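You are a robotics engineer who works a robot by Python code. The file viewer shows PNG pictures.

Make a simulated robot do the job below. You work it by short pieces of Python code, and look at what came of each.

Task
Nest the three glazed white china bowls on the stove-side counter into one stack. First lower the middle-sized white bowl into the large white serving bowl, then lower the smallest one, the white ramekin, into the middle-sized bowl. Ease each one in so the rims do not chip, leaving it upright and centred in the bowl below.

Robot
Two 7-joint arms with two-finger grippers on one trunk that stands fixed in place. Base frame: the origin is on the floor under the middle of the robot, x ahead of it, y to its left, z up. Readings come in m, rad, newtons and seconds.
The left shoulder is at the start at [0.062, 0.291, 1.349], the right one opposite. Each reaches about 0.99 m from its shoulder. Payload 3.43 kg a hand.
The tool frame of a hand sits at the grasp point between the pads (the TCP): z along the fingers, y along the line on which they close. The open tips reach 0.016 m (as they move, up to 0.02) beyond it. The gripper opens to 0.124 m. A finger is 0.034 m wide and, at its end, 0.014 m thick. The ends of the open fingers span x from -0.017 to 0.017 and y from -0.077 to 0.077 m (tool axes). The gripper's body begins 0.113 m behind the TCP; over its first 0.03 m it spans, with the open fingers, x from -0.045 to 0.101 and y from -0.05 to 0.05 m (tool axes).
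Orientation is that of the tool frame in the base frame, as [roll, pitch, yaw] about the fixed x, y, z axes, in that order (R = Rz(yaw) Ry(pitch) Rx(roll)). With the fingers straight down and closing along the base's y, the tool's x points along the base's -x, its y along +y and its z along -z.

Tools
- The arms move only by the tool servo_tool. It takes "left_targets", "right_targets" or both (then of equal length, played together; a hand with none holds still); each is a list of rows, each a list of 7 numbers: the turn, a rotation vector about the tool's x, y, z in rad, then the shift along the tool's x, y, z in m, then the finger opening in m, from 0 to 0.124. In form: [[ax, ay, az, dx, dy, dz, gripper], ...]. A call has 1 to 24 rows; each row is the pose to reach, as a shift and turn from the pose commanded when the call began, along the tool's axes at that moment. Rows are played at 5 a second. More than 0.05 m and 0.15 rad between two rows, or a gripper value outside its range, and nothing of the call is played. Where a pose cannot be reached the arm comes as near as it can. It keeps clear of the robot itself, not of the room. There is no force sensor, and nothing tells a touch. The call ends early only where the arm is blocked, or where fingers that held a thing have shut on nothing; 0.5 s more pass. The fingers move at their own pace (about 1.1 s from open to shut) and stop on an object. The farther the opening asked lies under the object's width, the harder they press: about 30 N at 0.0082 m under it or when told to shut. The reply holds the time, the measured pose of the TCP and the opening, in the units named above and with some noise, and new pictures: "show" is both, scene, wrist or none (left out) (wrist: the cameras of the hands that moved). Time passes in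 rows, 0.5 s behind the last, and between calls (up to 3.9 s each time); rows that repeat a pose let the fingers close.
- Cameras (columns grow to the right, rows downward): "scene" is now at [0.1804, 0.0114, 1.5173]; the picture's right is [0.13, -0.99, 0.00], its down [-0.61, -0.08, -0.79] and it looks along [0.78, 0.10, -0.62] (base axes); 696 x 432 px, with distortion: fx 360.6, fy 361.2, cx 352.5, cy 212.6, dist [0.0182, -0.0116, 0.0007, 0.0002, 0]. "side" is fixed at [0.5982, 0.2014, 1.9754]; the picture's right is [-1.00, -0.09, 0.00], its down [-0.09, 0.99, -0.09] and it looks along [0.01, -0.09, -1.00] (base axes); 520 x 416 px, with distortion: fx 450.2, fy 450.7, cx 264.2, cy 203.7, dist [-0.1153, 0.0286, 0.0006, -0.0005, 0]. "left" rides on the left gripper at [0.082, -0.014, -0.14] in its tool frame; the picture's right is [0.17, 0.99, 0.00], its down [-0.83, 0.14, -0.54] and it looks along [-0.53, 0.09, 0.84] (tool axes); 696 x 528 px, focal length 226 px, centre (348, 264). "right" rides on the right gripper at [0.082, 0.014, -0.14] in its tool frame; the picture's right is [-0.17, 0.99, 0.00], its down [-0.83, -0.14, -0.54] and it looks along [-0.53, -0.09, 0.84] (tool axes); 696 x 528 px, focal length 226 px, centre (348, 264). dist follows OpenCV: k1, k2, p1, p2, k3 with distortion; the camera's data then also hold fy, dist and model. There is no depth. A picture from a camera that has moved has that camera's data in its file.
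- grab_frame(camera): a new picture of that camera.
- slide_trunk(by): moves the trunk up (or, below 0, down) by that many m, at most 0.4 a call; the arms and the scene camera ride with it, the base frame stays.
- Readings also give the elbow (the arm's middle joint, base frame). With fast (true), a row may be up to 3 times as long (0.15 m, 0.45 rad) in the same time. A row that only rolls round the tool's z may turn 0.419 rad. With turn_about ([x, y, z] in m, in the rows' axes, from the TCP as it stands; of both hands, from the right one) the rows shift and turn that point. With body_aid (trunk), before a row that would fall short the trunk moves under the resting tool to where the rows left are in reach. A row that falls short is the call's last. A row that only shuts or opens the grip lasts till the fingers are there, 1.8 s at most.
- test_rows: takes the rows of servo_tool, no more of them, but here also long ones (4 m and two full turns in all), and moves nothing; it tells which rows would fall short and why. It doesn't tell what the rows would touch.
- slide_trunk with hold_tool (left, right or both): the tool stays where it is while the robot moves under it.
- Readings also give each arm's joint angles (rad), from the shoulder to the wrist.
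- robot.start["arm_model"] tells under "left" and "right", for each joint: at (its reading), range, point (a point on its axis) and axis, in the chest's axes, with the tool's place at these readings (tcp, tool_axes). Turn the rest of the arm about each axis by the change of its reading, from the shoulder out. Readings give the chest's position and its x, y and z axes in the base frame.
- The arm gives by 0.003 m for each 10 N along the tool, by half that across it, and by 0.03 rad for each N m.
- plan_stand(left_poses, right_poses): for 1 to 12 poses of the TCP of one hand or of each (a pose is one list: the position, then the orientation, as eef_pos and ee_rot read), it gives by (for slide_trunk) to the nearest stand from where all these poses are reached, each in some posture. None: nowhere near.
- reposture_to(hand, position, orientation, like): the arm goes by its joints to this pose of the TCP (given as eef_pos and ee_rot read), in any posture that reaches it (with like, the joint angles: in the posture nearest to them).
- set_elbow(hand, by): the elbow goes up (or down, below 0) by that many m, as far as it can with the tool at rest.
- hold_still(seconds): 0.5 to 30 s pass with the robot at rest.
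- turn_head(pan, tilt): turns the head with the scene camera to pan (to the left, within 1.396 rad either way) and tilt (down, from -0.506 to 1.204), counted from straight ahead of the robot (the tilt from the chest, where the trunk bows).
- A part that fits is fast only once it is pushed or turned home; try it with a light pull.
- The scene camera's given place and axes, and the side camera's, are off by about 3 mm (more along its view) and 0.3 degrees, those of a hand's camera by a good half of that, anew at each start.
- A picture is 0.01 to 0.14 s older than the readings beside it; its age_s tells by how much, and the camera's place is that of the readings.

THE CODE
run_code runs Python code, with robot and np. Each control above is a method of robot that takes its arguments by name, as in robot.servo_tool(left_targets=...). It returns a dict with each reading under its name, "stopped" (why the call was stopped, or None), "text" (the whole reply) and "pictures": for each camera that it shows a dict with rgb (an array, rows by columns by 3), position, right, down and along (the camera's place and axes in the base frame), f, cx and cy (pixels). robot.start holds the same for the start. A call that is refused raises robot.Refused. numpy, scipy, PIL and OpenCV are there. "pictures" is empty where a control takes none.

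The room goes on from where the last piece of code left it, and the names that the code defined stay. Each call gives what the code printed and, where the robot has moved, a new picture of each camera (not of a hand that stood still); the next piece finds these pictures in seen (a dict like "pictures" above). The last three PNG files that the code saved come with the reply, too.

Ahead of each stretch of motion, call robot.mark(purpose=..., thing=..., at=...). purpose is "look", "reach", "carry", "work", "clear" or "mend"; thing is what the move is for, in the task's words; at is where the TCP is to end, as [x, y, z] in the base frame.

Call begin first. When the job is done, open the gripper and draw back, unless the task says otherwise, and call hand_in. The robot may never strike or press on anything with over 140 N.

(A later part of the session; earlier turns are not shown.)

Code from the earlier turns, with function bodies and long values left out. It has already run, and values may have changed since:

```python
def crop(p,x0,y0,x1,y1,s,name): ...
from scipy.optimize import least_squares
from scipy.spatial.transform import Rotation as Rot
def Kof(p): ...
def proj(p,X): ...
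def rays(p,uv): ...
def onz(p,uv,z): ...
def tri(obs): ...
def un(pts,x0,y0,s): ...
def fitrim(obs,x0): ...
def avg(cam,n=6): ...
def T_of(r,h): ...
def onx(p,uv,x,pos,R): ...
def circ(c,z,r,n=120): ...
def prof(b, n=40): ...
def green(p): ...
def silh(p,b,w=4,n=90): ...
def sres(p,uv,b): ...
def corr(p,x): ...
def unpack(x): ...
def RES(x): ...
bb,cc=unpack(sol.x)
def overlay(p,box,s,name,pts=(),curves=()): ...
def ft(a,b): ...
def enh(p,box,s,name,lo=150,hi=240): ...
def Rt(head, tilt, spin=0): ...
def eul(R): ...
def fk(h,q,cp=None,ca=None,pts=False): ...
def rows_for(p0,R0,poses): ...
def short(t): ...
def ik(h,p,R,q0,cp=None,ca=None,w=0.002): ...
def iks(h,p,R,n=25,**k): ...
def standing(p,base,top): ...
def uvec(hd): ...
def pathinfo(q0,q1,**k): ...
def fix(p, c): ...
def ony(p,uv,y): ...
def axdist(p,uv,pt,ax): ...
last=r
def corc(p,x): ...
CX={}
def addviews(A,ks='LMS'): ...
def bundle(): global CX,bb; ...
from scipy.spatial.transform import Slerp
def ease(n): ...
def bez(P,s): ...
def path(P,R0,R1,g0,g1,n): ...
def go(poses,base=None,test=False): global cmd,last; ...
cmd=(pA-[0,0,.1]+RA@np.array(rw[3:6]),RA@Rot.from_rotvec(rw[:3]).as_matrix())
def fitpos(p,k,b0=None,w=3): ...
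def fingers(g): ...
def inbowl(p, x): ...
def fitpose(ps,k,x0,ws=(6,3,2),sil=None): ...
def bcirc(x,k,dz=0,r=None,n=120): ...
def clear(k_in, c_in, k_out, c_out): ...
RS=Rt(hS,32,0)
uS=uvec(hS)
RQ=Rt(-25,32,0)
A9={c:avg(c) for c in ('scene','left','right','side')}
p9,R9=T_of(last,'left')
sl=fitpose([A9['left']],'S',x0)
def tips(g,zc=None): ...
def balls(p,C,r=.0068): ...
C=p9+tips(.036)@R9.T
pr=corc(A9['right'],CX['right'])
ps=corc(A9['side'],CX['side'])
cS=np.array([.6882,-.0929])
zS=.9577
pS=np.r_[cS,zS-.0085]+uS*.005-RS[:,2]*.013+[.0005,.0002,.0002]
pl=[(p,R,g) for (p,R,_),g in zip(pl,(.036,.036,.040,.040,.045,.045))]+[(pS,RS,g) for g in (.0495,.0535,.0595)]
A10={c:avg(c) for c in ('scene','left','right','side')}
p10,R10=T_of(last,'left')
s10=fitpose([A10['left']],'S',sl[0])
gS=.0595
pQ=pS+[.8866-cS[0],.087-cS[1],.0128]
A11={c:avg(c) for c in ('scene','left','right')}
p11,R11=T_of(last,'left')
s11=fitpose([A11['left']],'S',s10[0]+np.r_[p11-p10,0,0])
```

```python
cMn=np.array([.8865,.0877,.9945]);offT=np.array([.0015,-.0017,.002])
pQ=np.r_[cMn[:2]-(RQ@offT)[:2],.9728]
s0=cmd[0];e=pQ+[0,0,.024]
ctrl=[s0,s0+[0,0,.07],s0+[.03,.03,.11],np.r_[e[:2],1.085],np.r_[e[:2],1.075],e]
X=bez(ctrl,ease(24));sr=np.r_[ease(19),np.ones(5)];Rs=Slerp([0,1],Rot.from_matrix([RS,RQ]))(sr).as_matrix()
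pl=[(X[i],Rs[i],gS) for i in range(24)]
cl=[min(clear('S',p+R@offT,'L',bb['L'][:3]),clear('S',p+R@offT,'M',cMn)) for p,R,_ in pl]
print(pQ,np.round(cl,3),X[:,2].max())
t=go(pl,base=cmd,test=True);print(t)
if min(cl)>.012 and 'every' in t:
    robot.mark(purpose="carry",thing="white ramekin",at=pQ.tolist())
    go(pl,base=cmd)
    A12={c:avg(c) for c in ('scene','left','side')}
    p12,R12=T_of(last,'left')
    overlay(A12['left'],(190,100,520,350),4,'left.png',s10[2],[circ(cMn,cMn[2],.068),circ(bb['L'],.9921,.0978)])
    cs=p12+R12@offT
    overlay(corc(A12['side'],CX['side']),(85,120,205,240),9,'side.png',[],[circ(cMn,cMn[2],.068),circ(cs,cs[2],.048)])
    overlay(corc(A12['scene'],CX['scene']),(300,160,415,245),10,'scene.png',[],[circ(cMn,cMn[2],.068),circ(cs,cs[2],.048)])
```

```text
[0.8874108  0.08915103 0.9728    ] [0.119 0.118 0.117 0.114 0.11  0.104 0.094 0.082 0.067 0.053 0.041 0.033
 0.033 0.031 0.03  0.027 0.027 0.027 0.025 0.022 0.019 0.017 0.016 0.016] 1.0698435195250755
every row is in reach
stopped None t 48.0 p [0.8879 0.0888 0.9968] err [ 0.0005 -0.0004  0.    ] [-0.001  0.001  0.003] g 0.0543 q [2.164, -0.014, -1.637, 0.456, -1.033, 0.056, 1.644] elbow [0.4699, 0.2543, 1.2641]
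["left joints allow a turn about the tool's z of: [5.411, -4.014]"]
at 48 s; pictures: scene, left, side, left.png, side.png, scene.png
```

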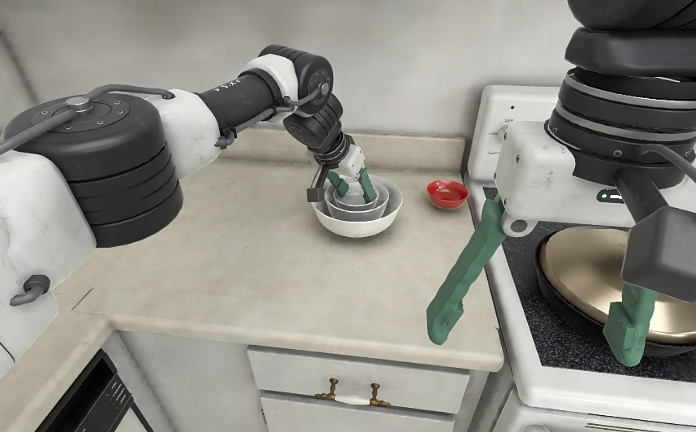

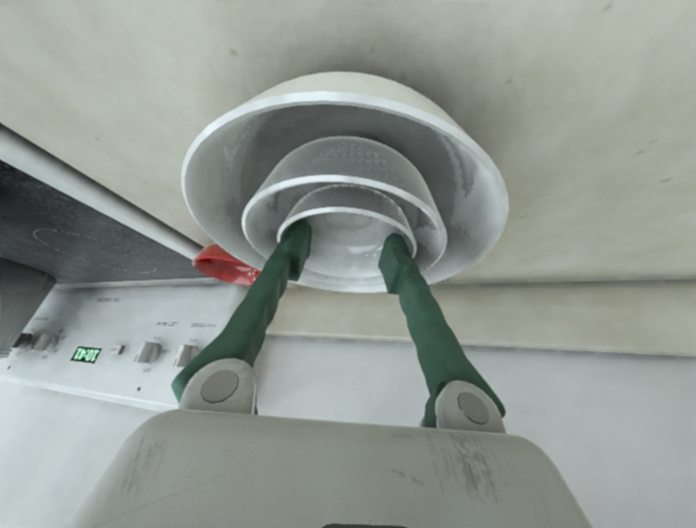

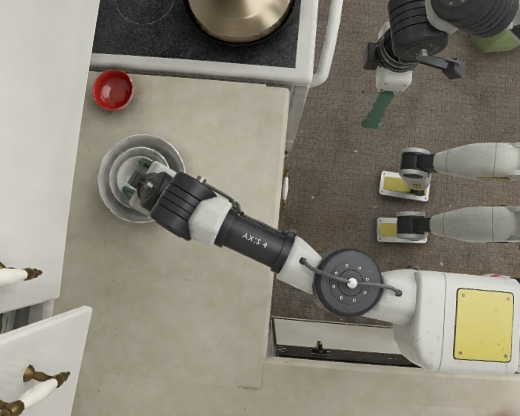

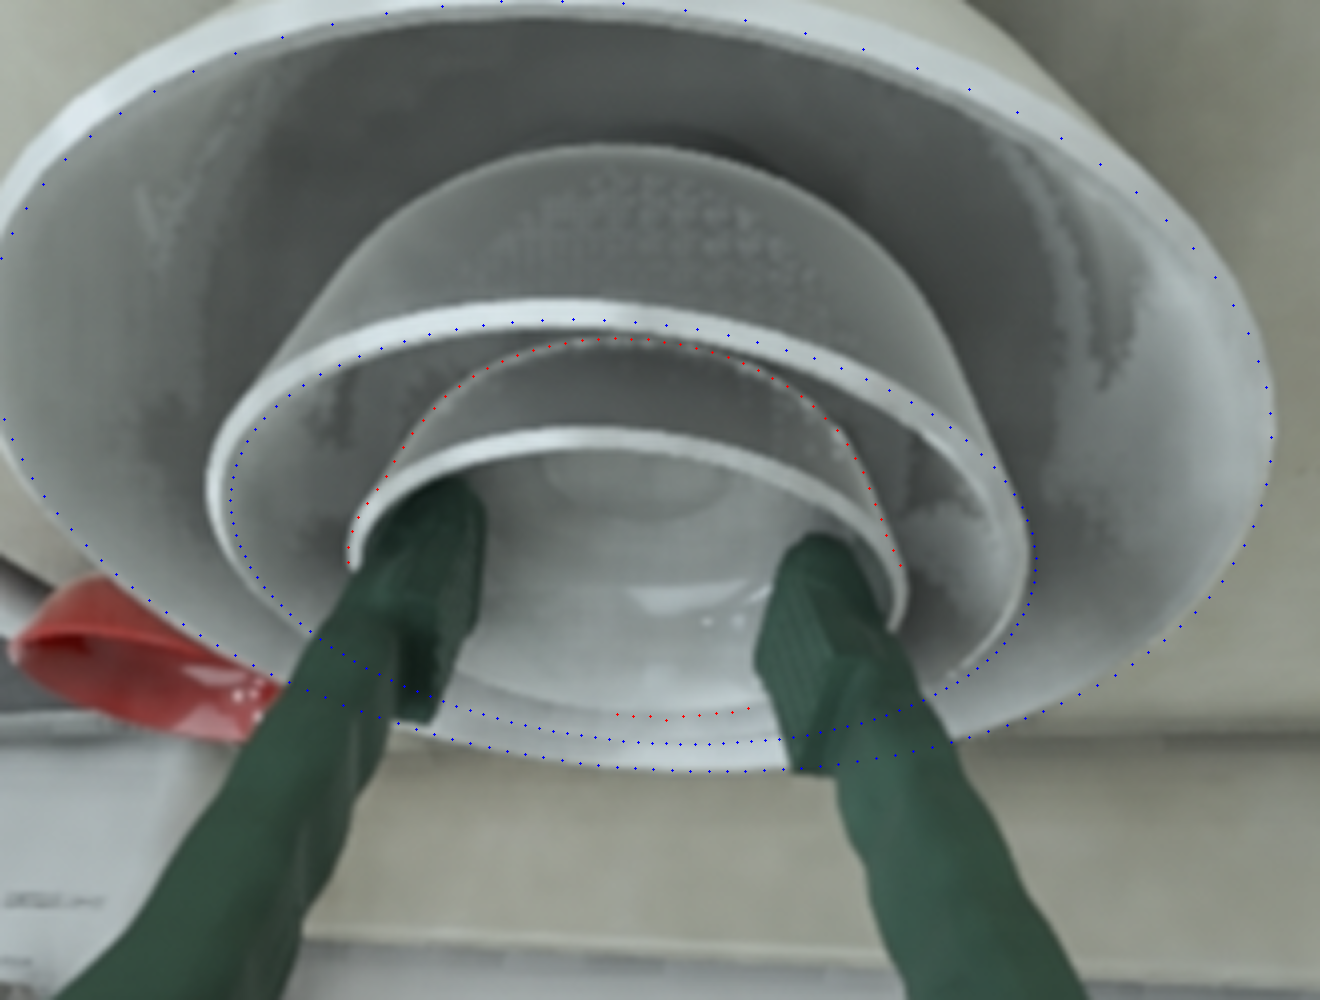

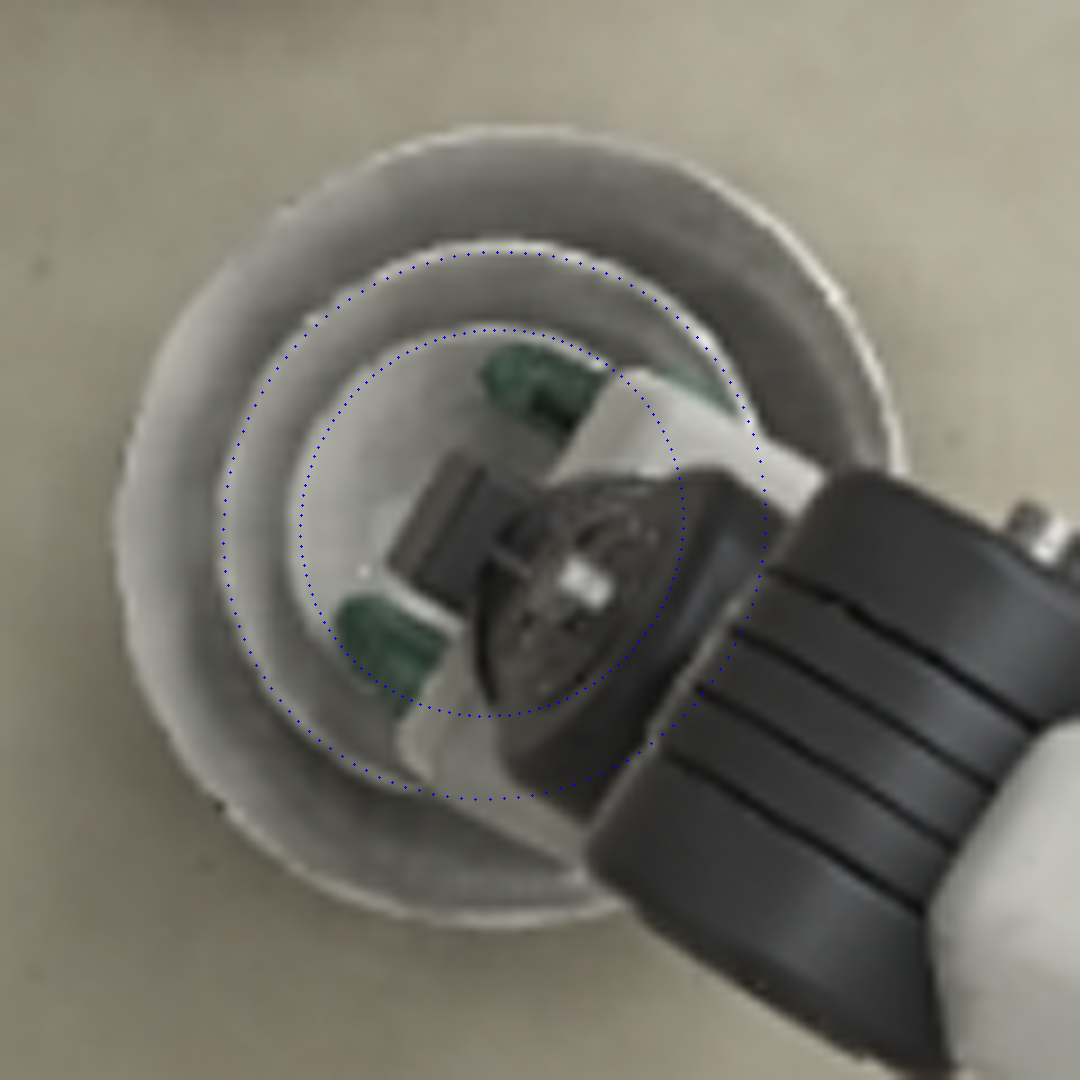

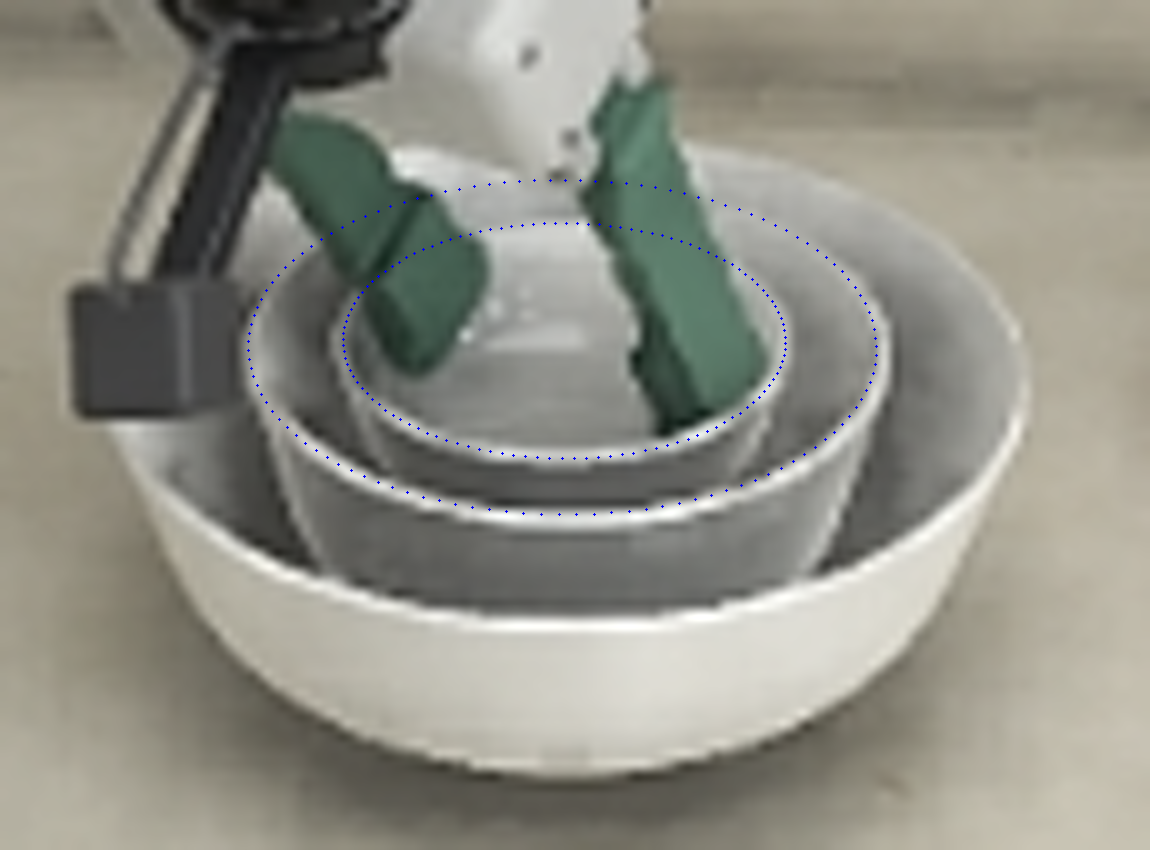

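```python
pQ=np.r_[cmd[0][:2]+[-.0017,-.0011],.9720]
robot.mark(purpose="carry",thing="white ramekin",at=pQ.tolist())
s=np.array([.04,.14,.28,.43,.57,.69,.78,.85,.90,.94,.975,1]);d=pQ-cmd[0]
go([(cmd[0]+d*[min(1,t*1.5),min(1,t*1.5),t],RQ,gS) for t in s],base=cmd)
A13={c:avg(c) for c in ('scene','left','side')}
p13,R13=T_of(last,'left')
for A,p in ((A12,p12),(A13,p13)):
    m=fitpose([A['left']],'M',np.r_[cMn,0,0],ws=(6,4,2));l=fitpose([A['left']],'L',np.r_[bb['L'][:3],0,0],ws=(6,4,2))
    print('tcp',p,'M',m[0].round(4),m[1],'L',l[0].round(4),l[1])
cs=p13+R13@offT;print(cs)
overlay(A13['left'],(250,160,450,320),7,'left.png',s10[2])
overlay(corc(A13['scene'],CX['scene']),(300,160,415,245),10,'scene.png',[],[circ(cMn,cMn[2],.068),circ(cs,cs[2],.048)])
```

```text
stopped None t 50.6 p [0.886  0.0876 0.9756] err [ 0.0003 -0.0005  0.0036] [ 0.    -0.003  0.003] g 0.0543 q [2.128, 0.0, -1.627, 0.489, -1.004, 0.019, 1.646] elbow [0.47, 0.2613, 1.2502]
["left joints allow a turn about the tool's z of: [5.411, -4.014]"]
tcp [0.8879 0.0888 0.9968] M [ 0.8863  0.0852  0.9944 -0.0021  0.0058] 0.12 L [ 0.8837  0.0851  0.9922 -0.0043  0.003 ] 0.12
tcp [0.886  0.0876 0.9756] M [ 0.8854  0.0872  0.9952 -0.0174 -0.0596] 0.31 L [ 0.8836  0.087   0.9926 -0.0027  0.0037] 0.2
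[0.88510001 0.08614706 0.97310621]
at 51 s; pictures: scene, left, side, left.png, scene.png
```

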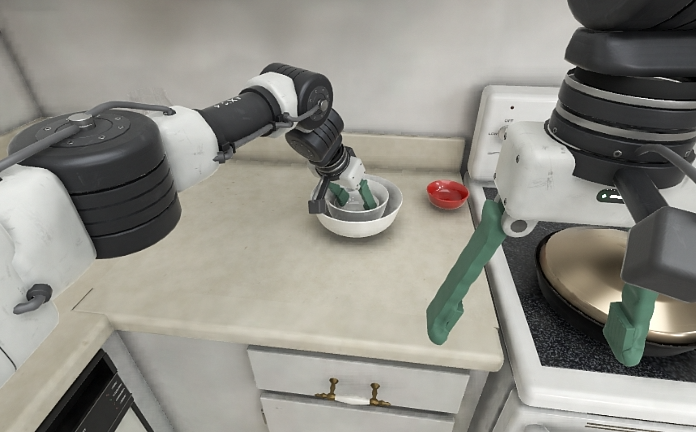

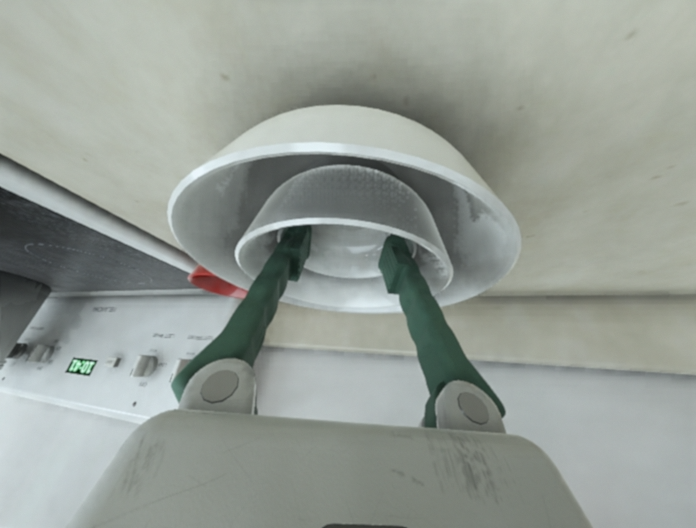

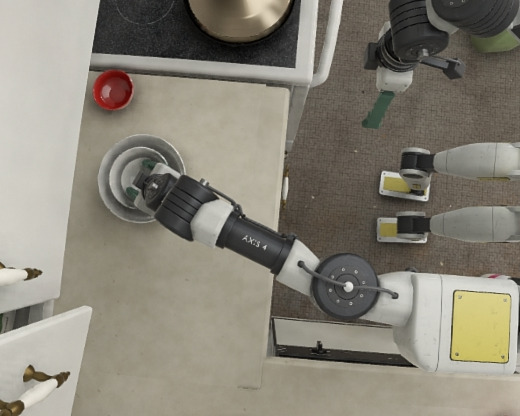

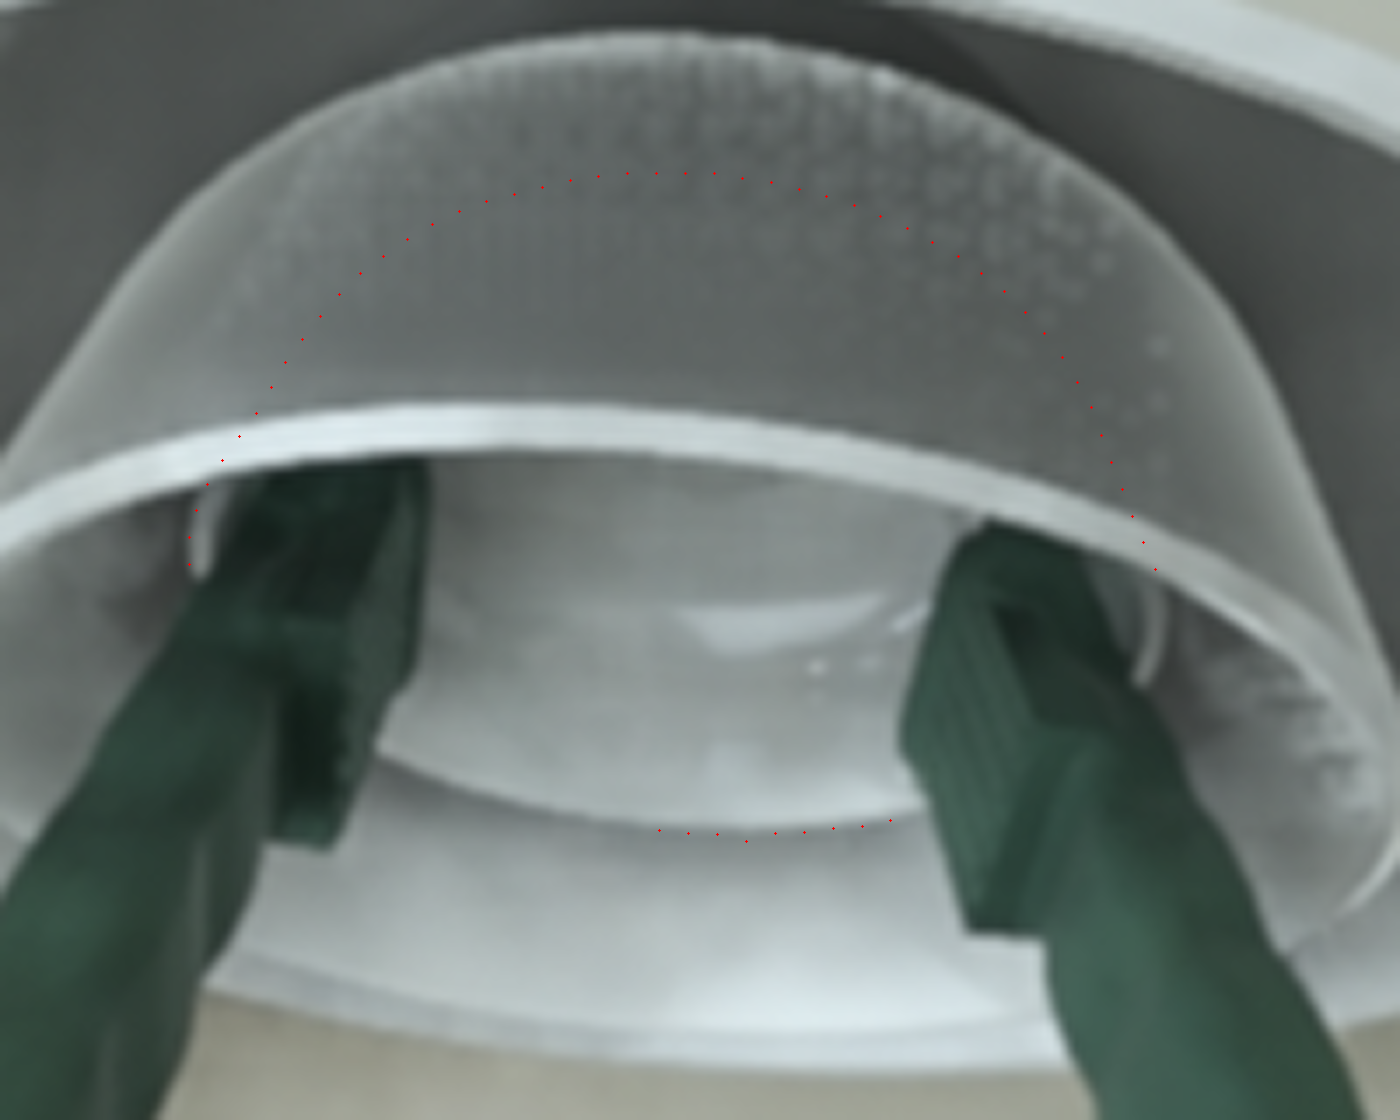

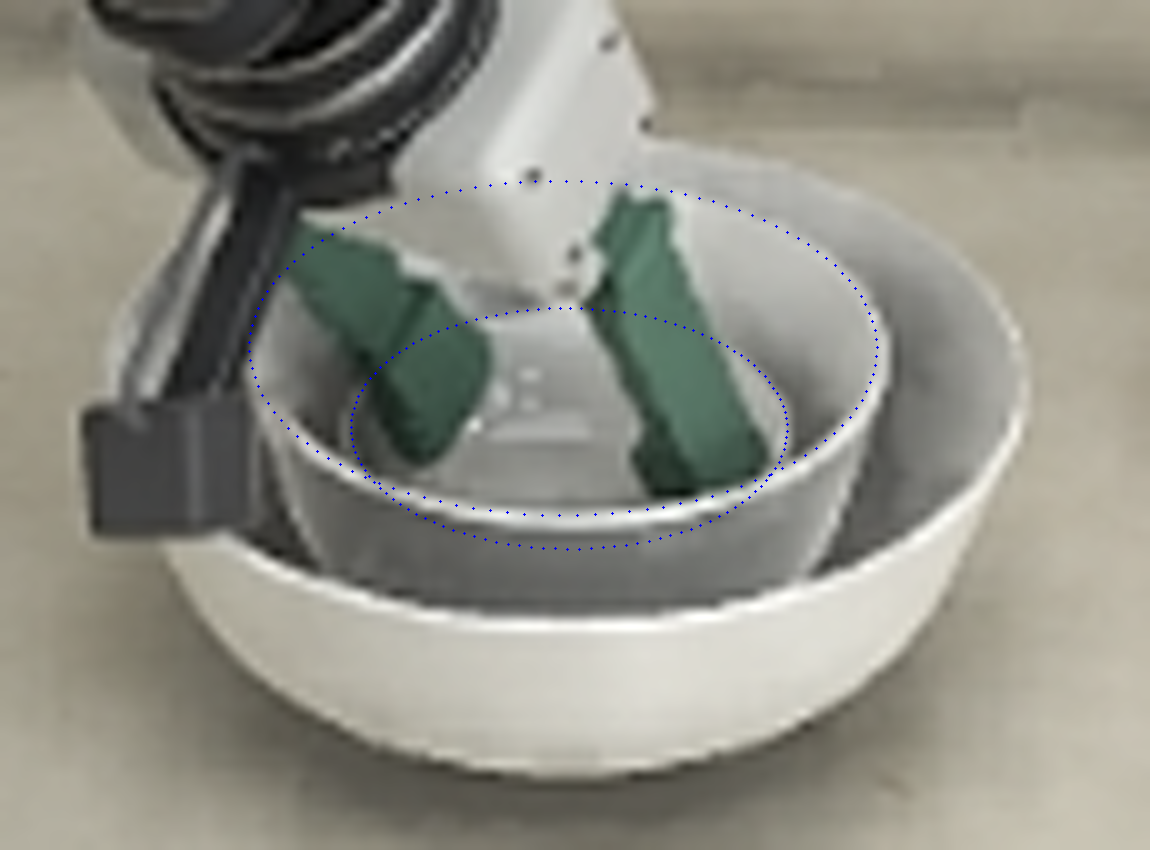

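```python
c0=cmd[0].copy()
pEnd=np.array([.72,.20,1.12])
robot.mark(purpose="clear",thing="white ramekin",at=pEnd.tolist())
go([(c0+[0,0,.0015],RQ,gS),(c0+[0,0,.0028],RQ,gS),(c0+[0,0,.0028],RQ,.036)],base=cmd)
A14={c:avg(c) for c in ('scene','left','side')}
overlay(A14['left'],(250,160,450,320),7,'left.png',s10[2])
overlay(corc(A14['scene'],CX['scene']),(300,160,415,245),10,'scene.png',[],[circ(cMn,cMn[2],.068),circ(cs,cs[2],.048)])
```

```text
stopped None t 51.8 p [0.8859 0.0874 0.9755] err [ 0.0002 -0.0007  0.0007] [ 0.001 -0.001  0.001] g 0.0359 q [2.129, 0.002, -1.625, 0.492, -1.005, 0.017, 1.648] elbow [0.4709, 0.2615, 1.2503]
["left joints allow a turn about the tool's z of: [5.411, -4.014]"]
at 52 s; pictures: scene, left, side, left.png, scene.png
```

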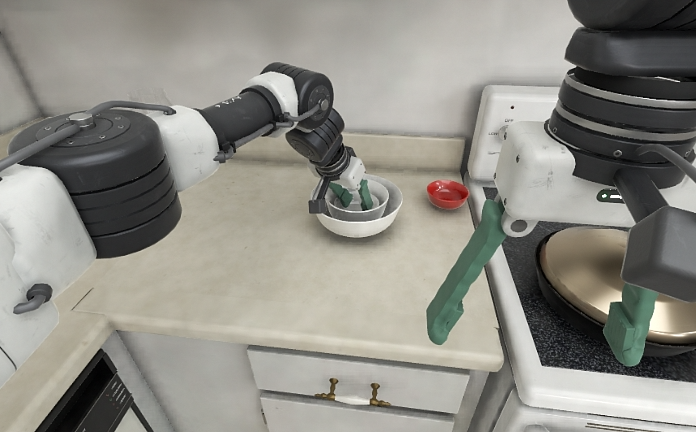

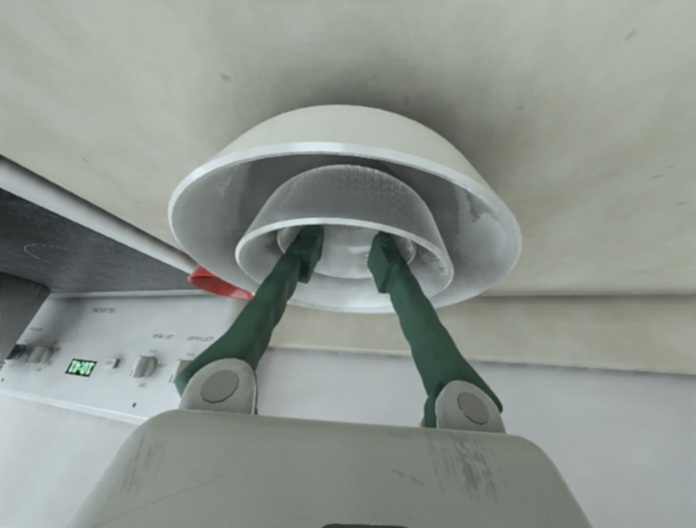

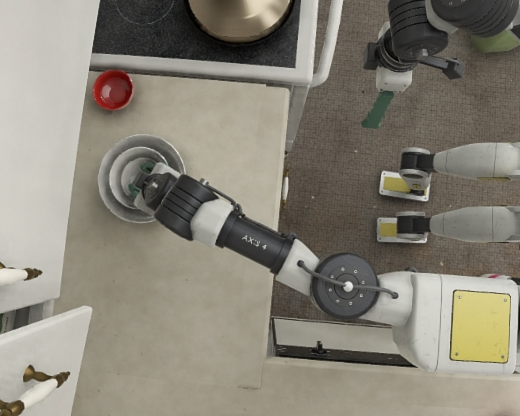

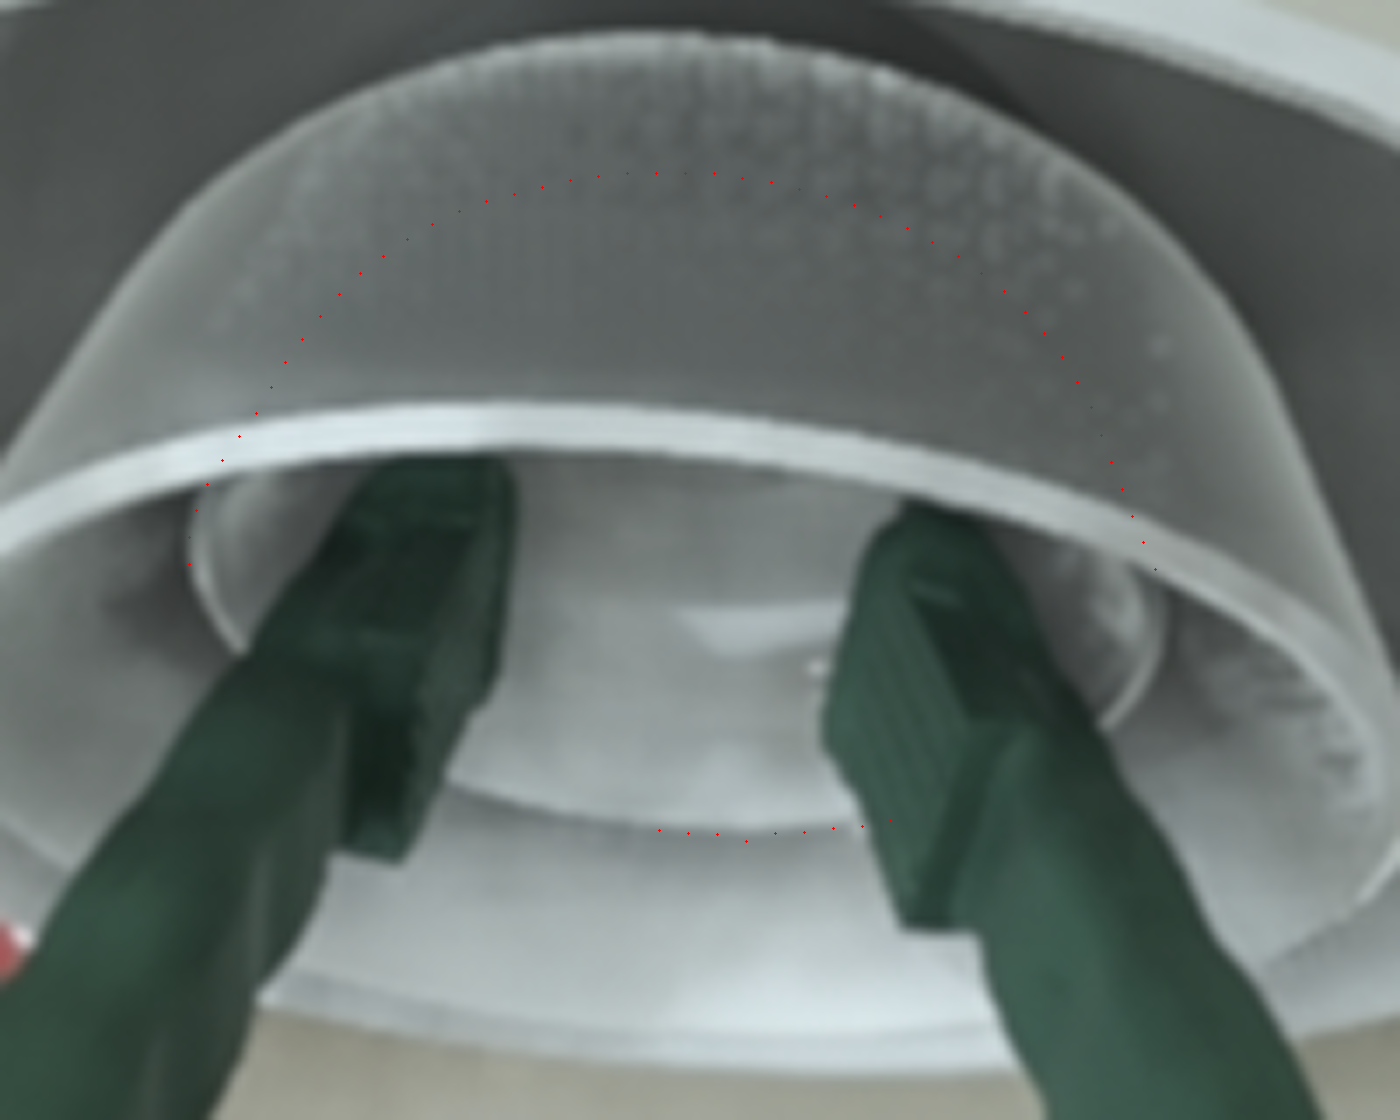

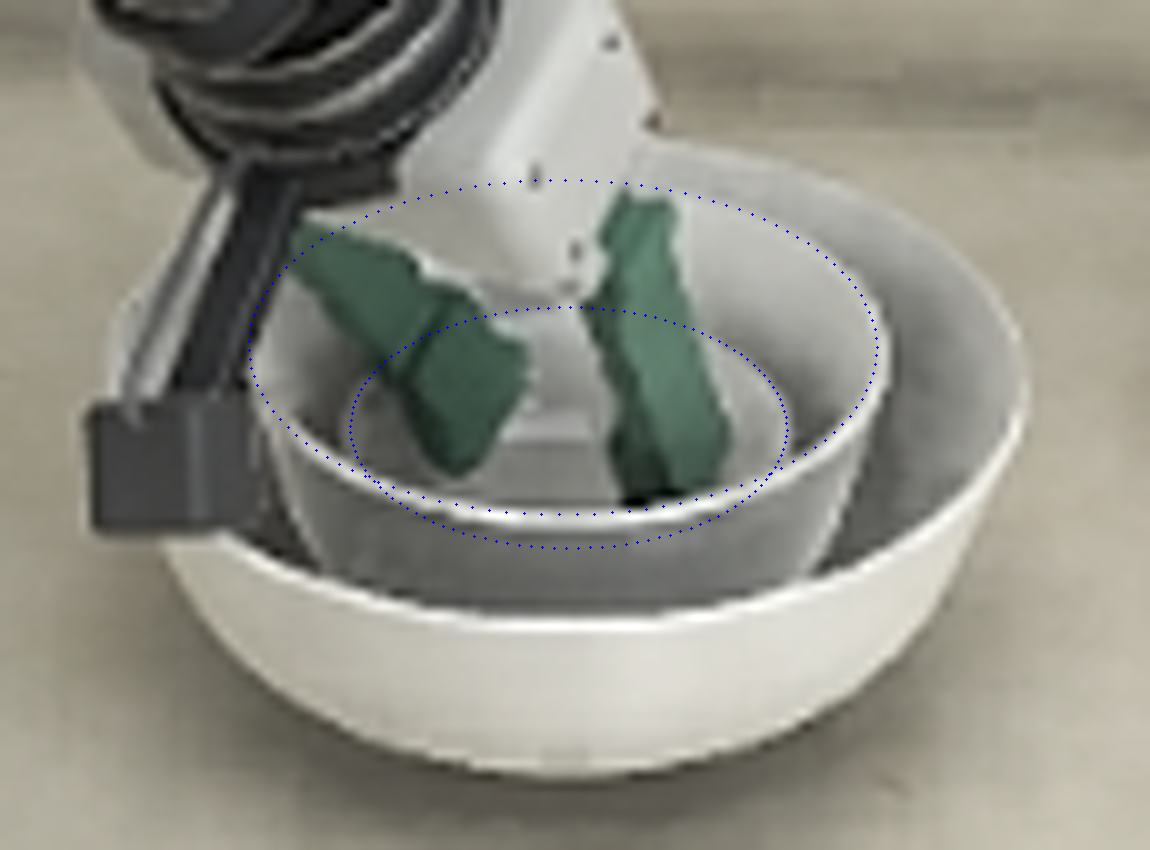

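```python
c0=cmd[0].copy();pEnd=np.array([.72,.18,1.10])
pl=path([c0,c0+[-.005,.002,.06],c0+[-.03,.014,.11],pEnd],RQ,RQ,.036,.036,14)
pl=[(p,R,.124 if p[2]>1.06 else .036) for p,R,_ in pl]
t=go(pl,base=cmd,test=True);print(t)
if 'every' in t:
    robot.mark(purpose="clear",thing="white ramekin",at=pEnd.tolist())
    go(pl,base=cmd)
A15={c:avg(c) for c in ('scene','side')}
ps=corc(A15['side'],CX['side'])
for k,c in (('L',bb['L'][:3]),('M',cMn),('S',cs)):
    b=np.r_[c,bb[k][3:]];uv=silh(ps,b,w=2)
    s=least_squares(lambda x:sres(ps,uv,np.r_[x,b[2:]]),b[:2],loss='cauchy',f_scale=.5,x_scale=.01);print(k,len(uv),s.x.round(4),s.fun.std().round(2))
crop(A15['side'],85,120,205,240,8,'side.png');crop(A15['scene'],300,160,415,245,9,'scene.png')
```

```text
every row is in reach
stopped None t 55.1 p [0.7193 0.1802 1.101 ] err [-0.0007  0.0002  0.001 ] [ 0.002 -0.004  0.006] g 0.1235 q [2.396, 0.59, -1.599, 1.649, -1.236, -0.091, 2.215] elbow [0.4111, 0.4783, 1.339]
["left joints allow a turn about the tool's z of: [5.585, -0.873]"]
L 88 [0.8835 0.0865] 0.18
M 90 [0.8868 0.0866] 0.12
S 90 [0.8871 0.0869] 0.17
at 55 s; pictures: scene, left, side, side.png, scene.png
```

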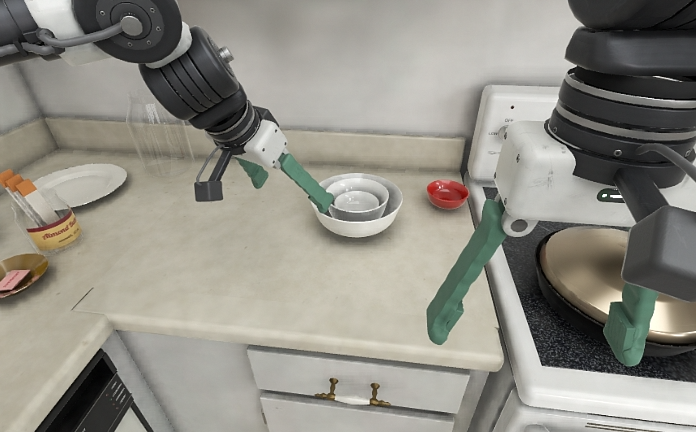

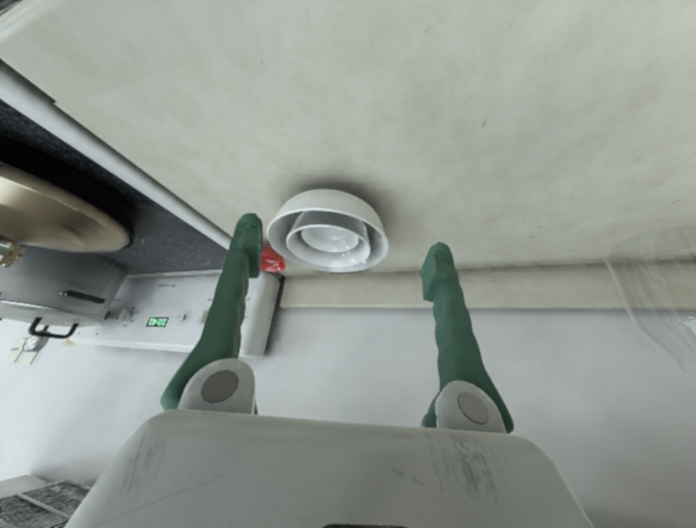

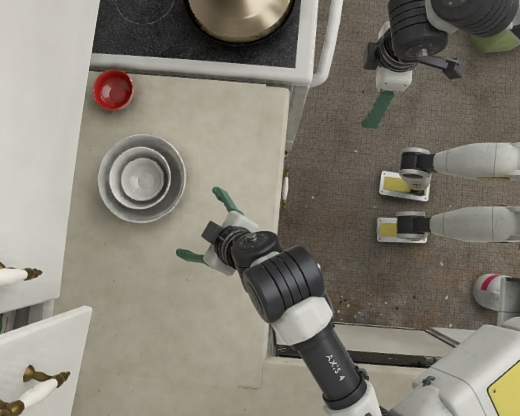

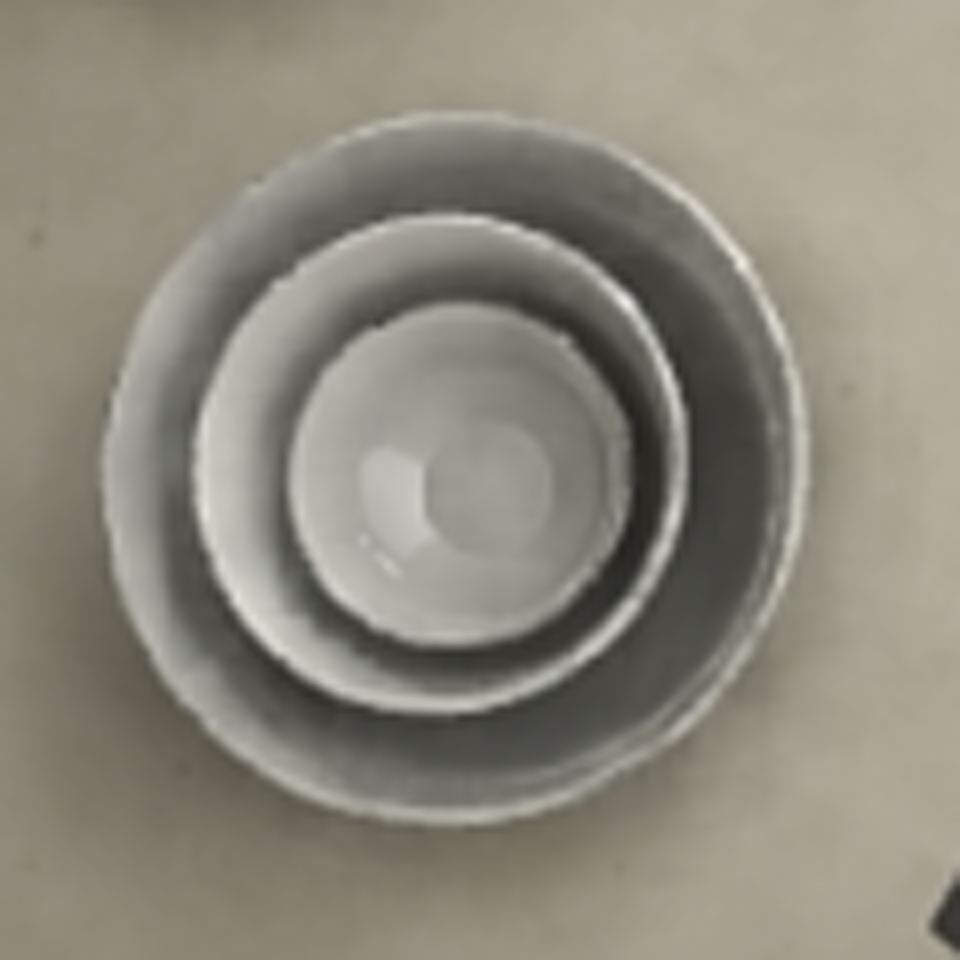

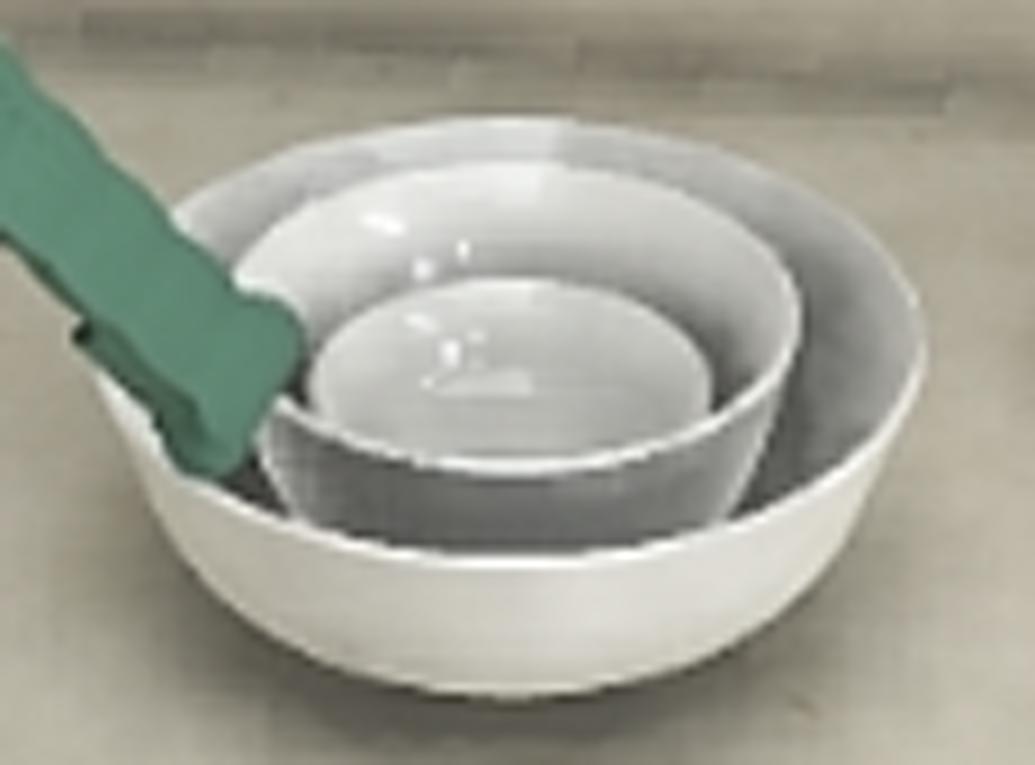

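Request:
hand_in()

```text
Handed in.
```

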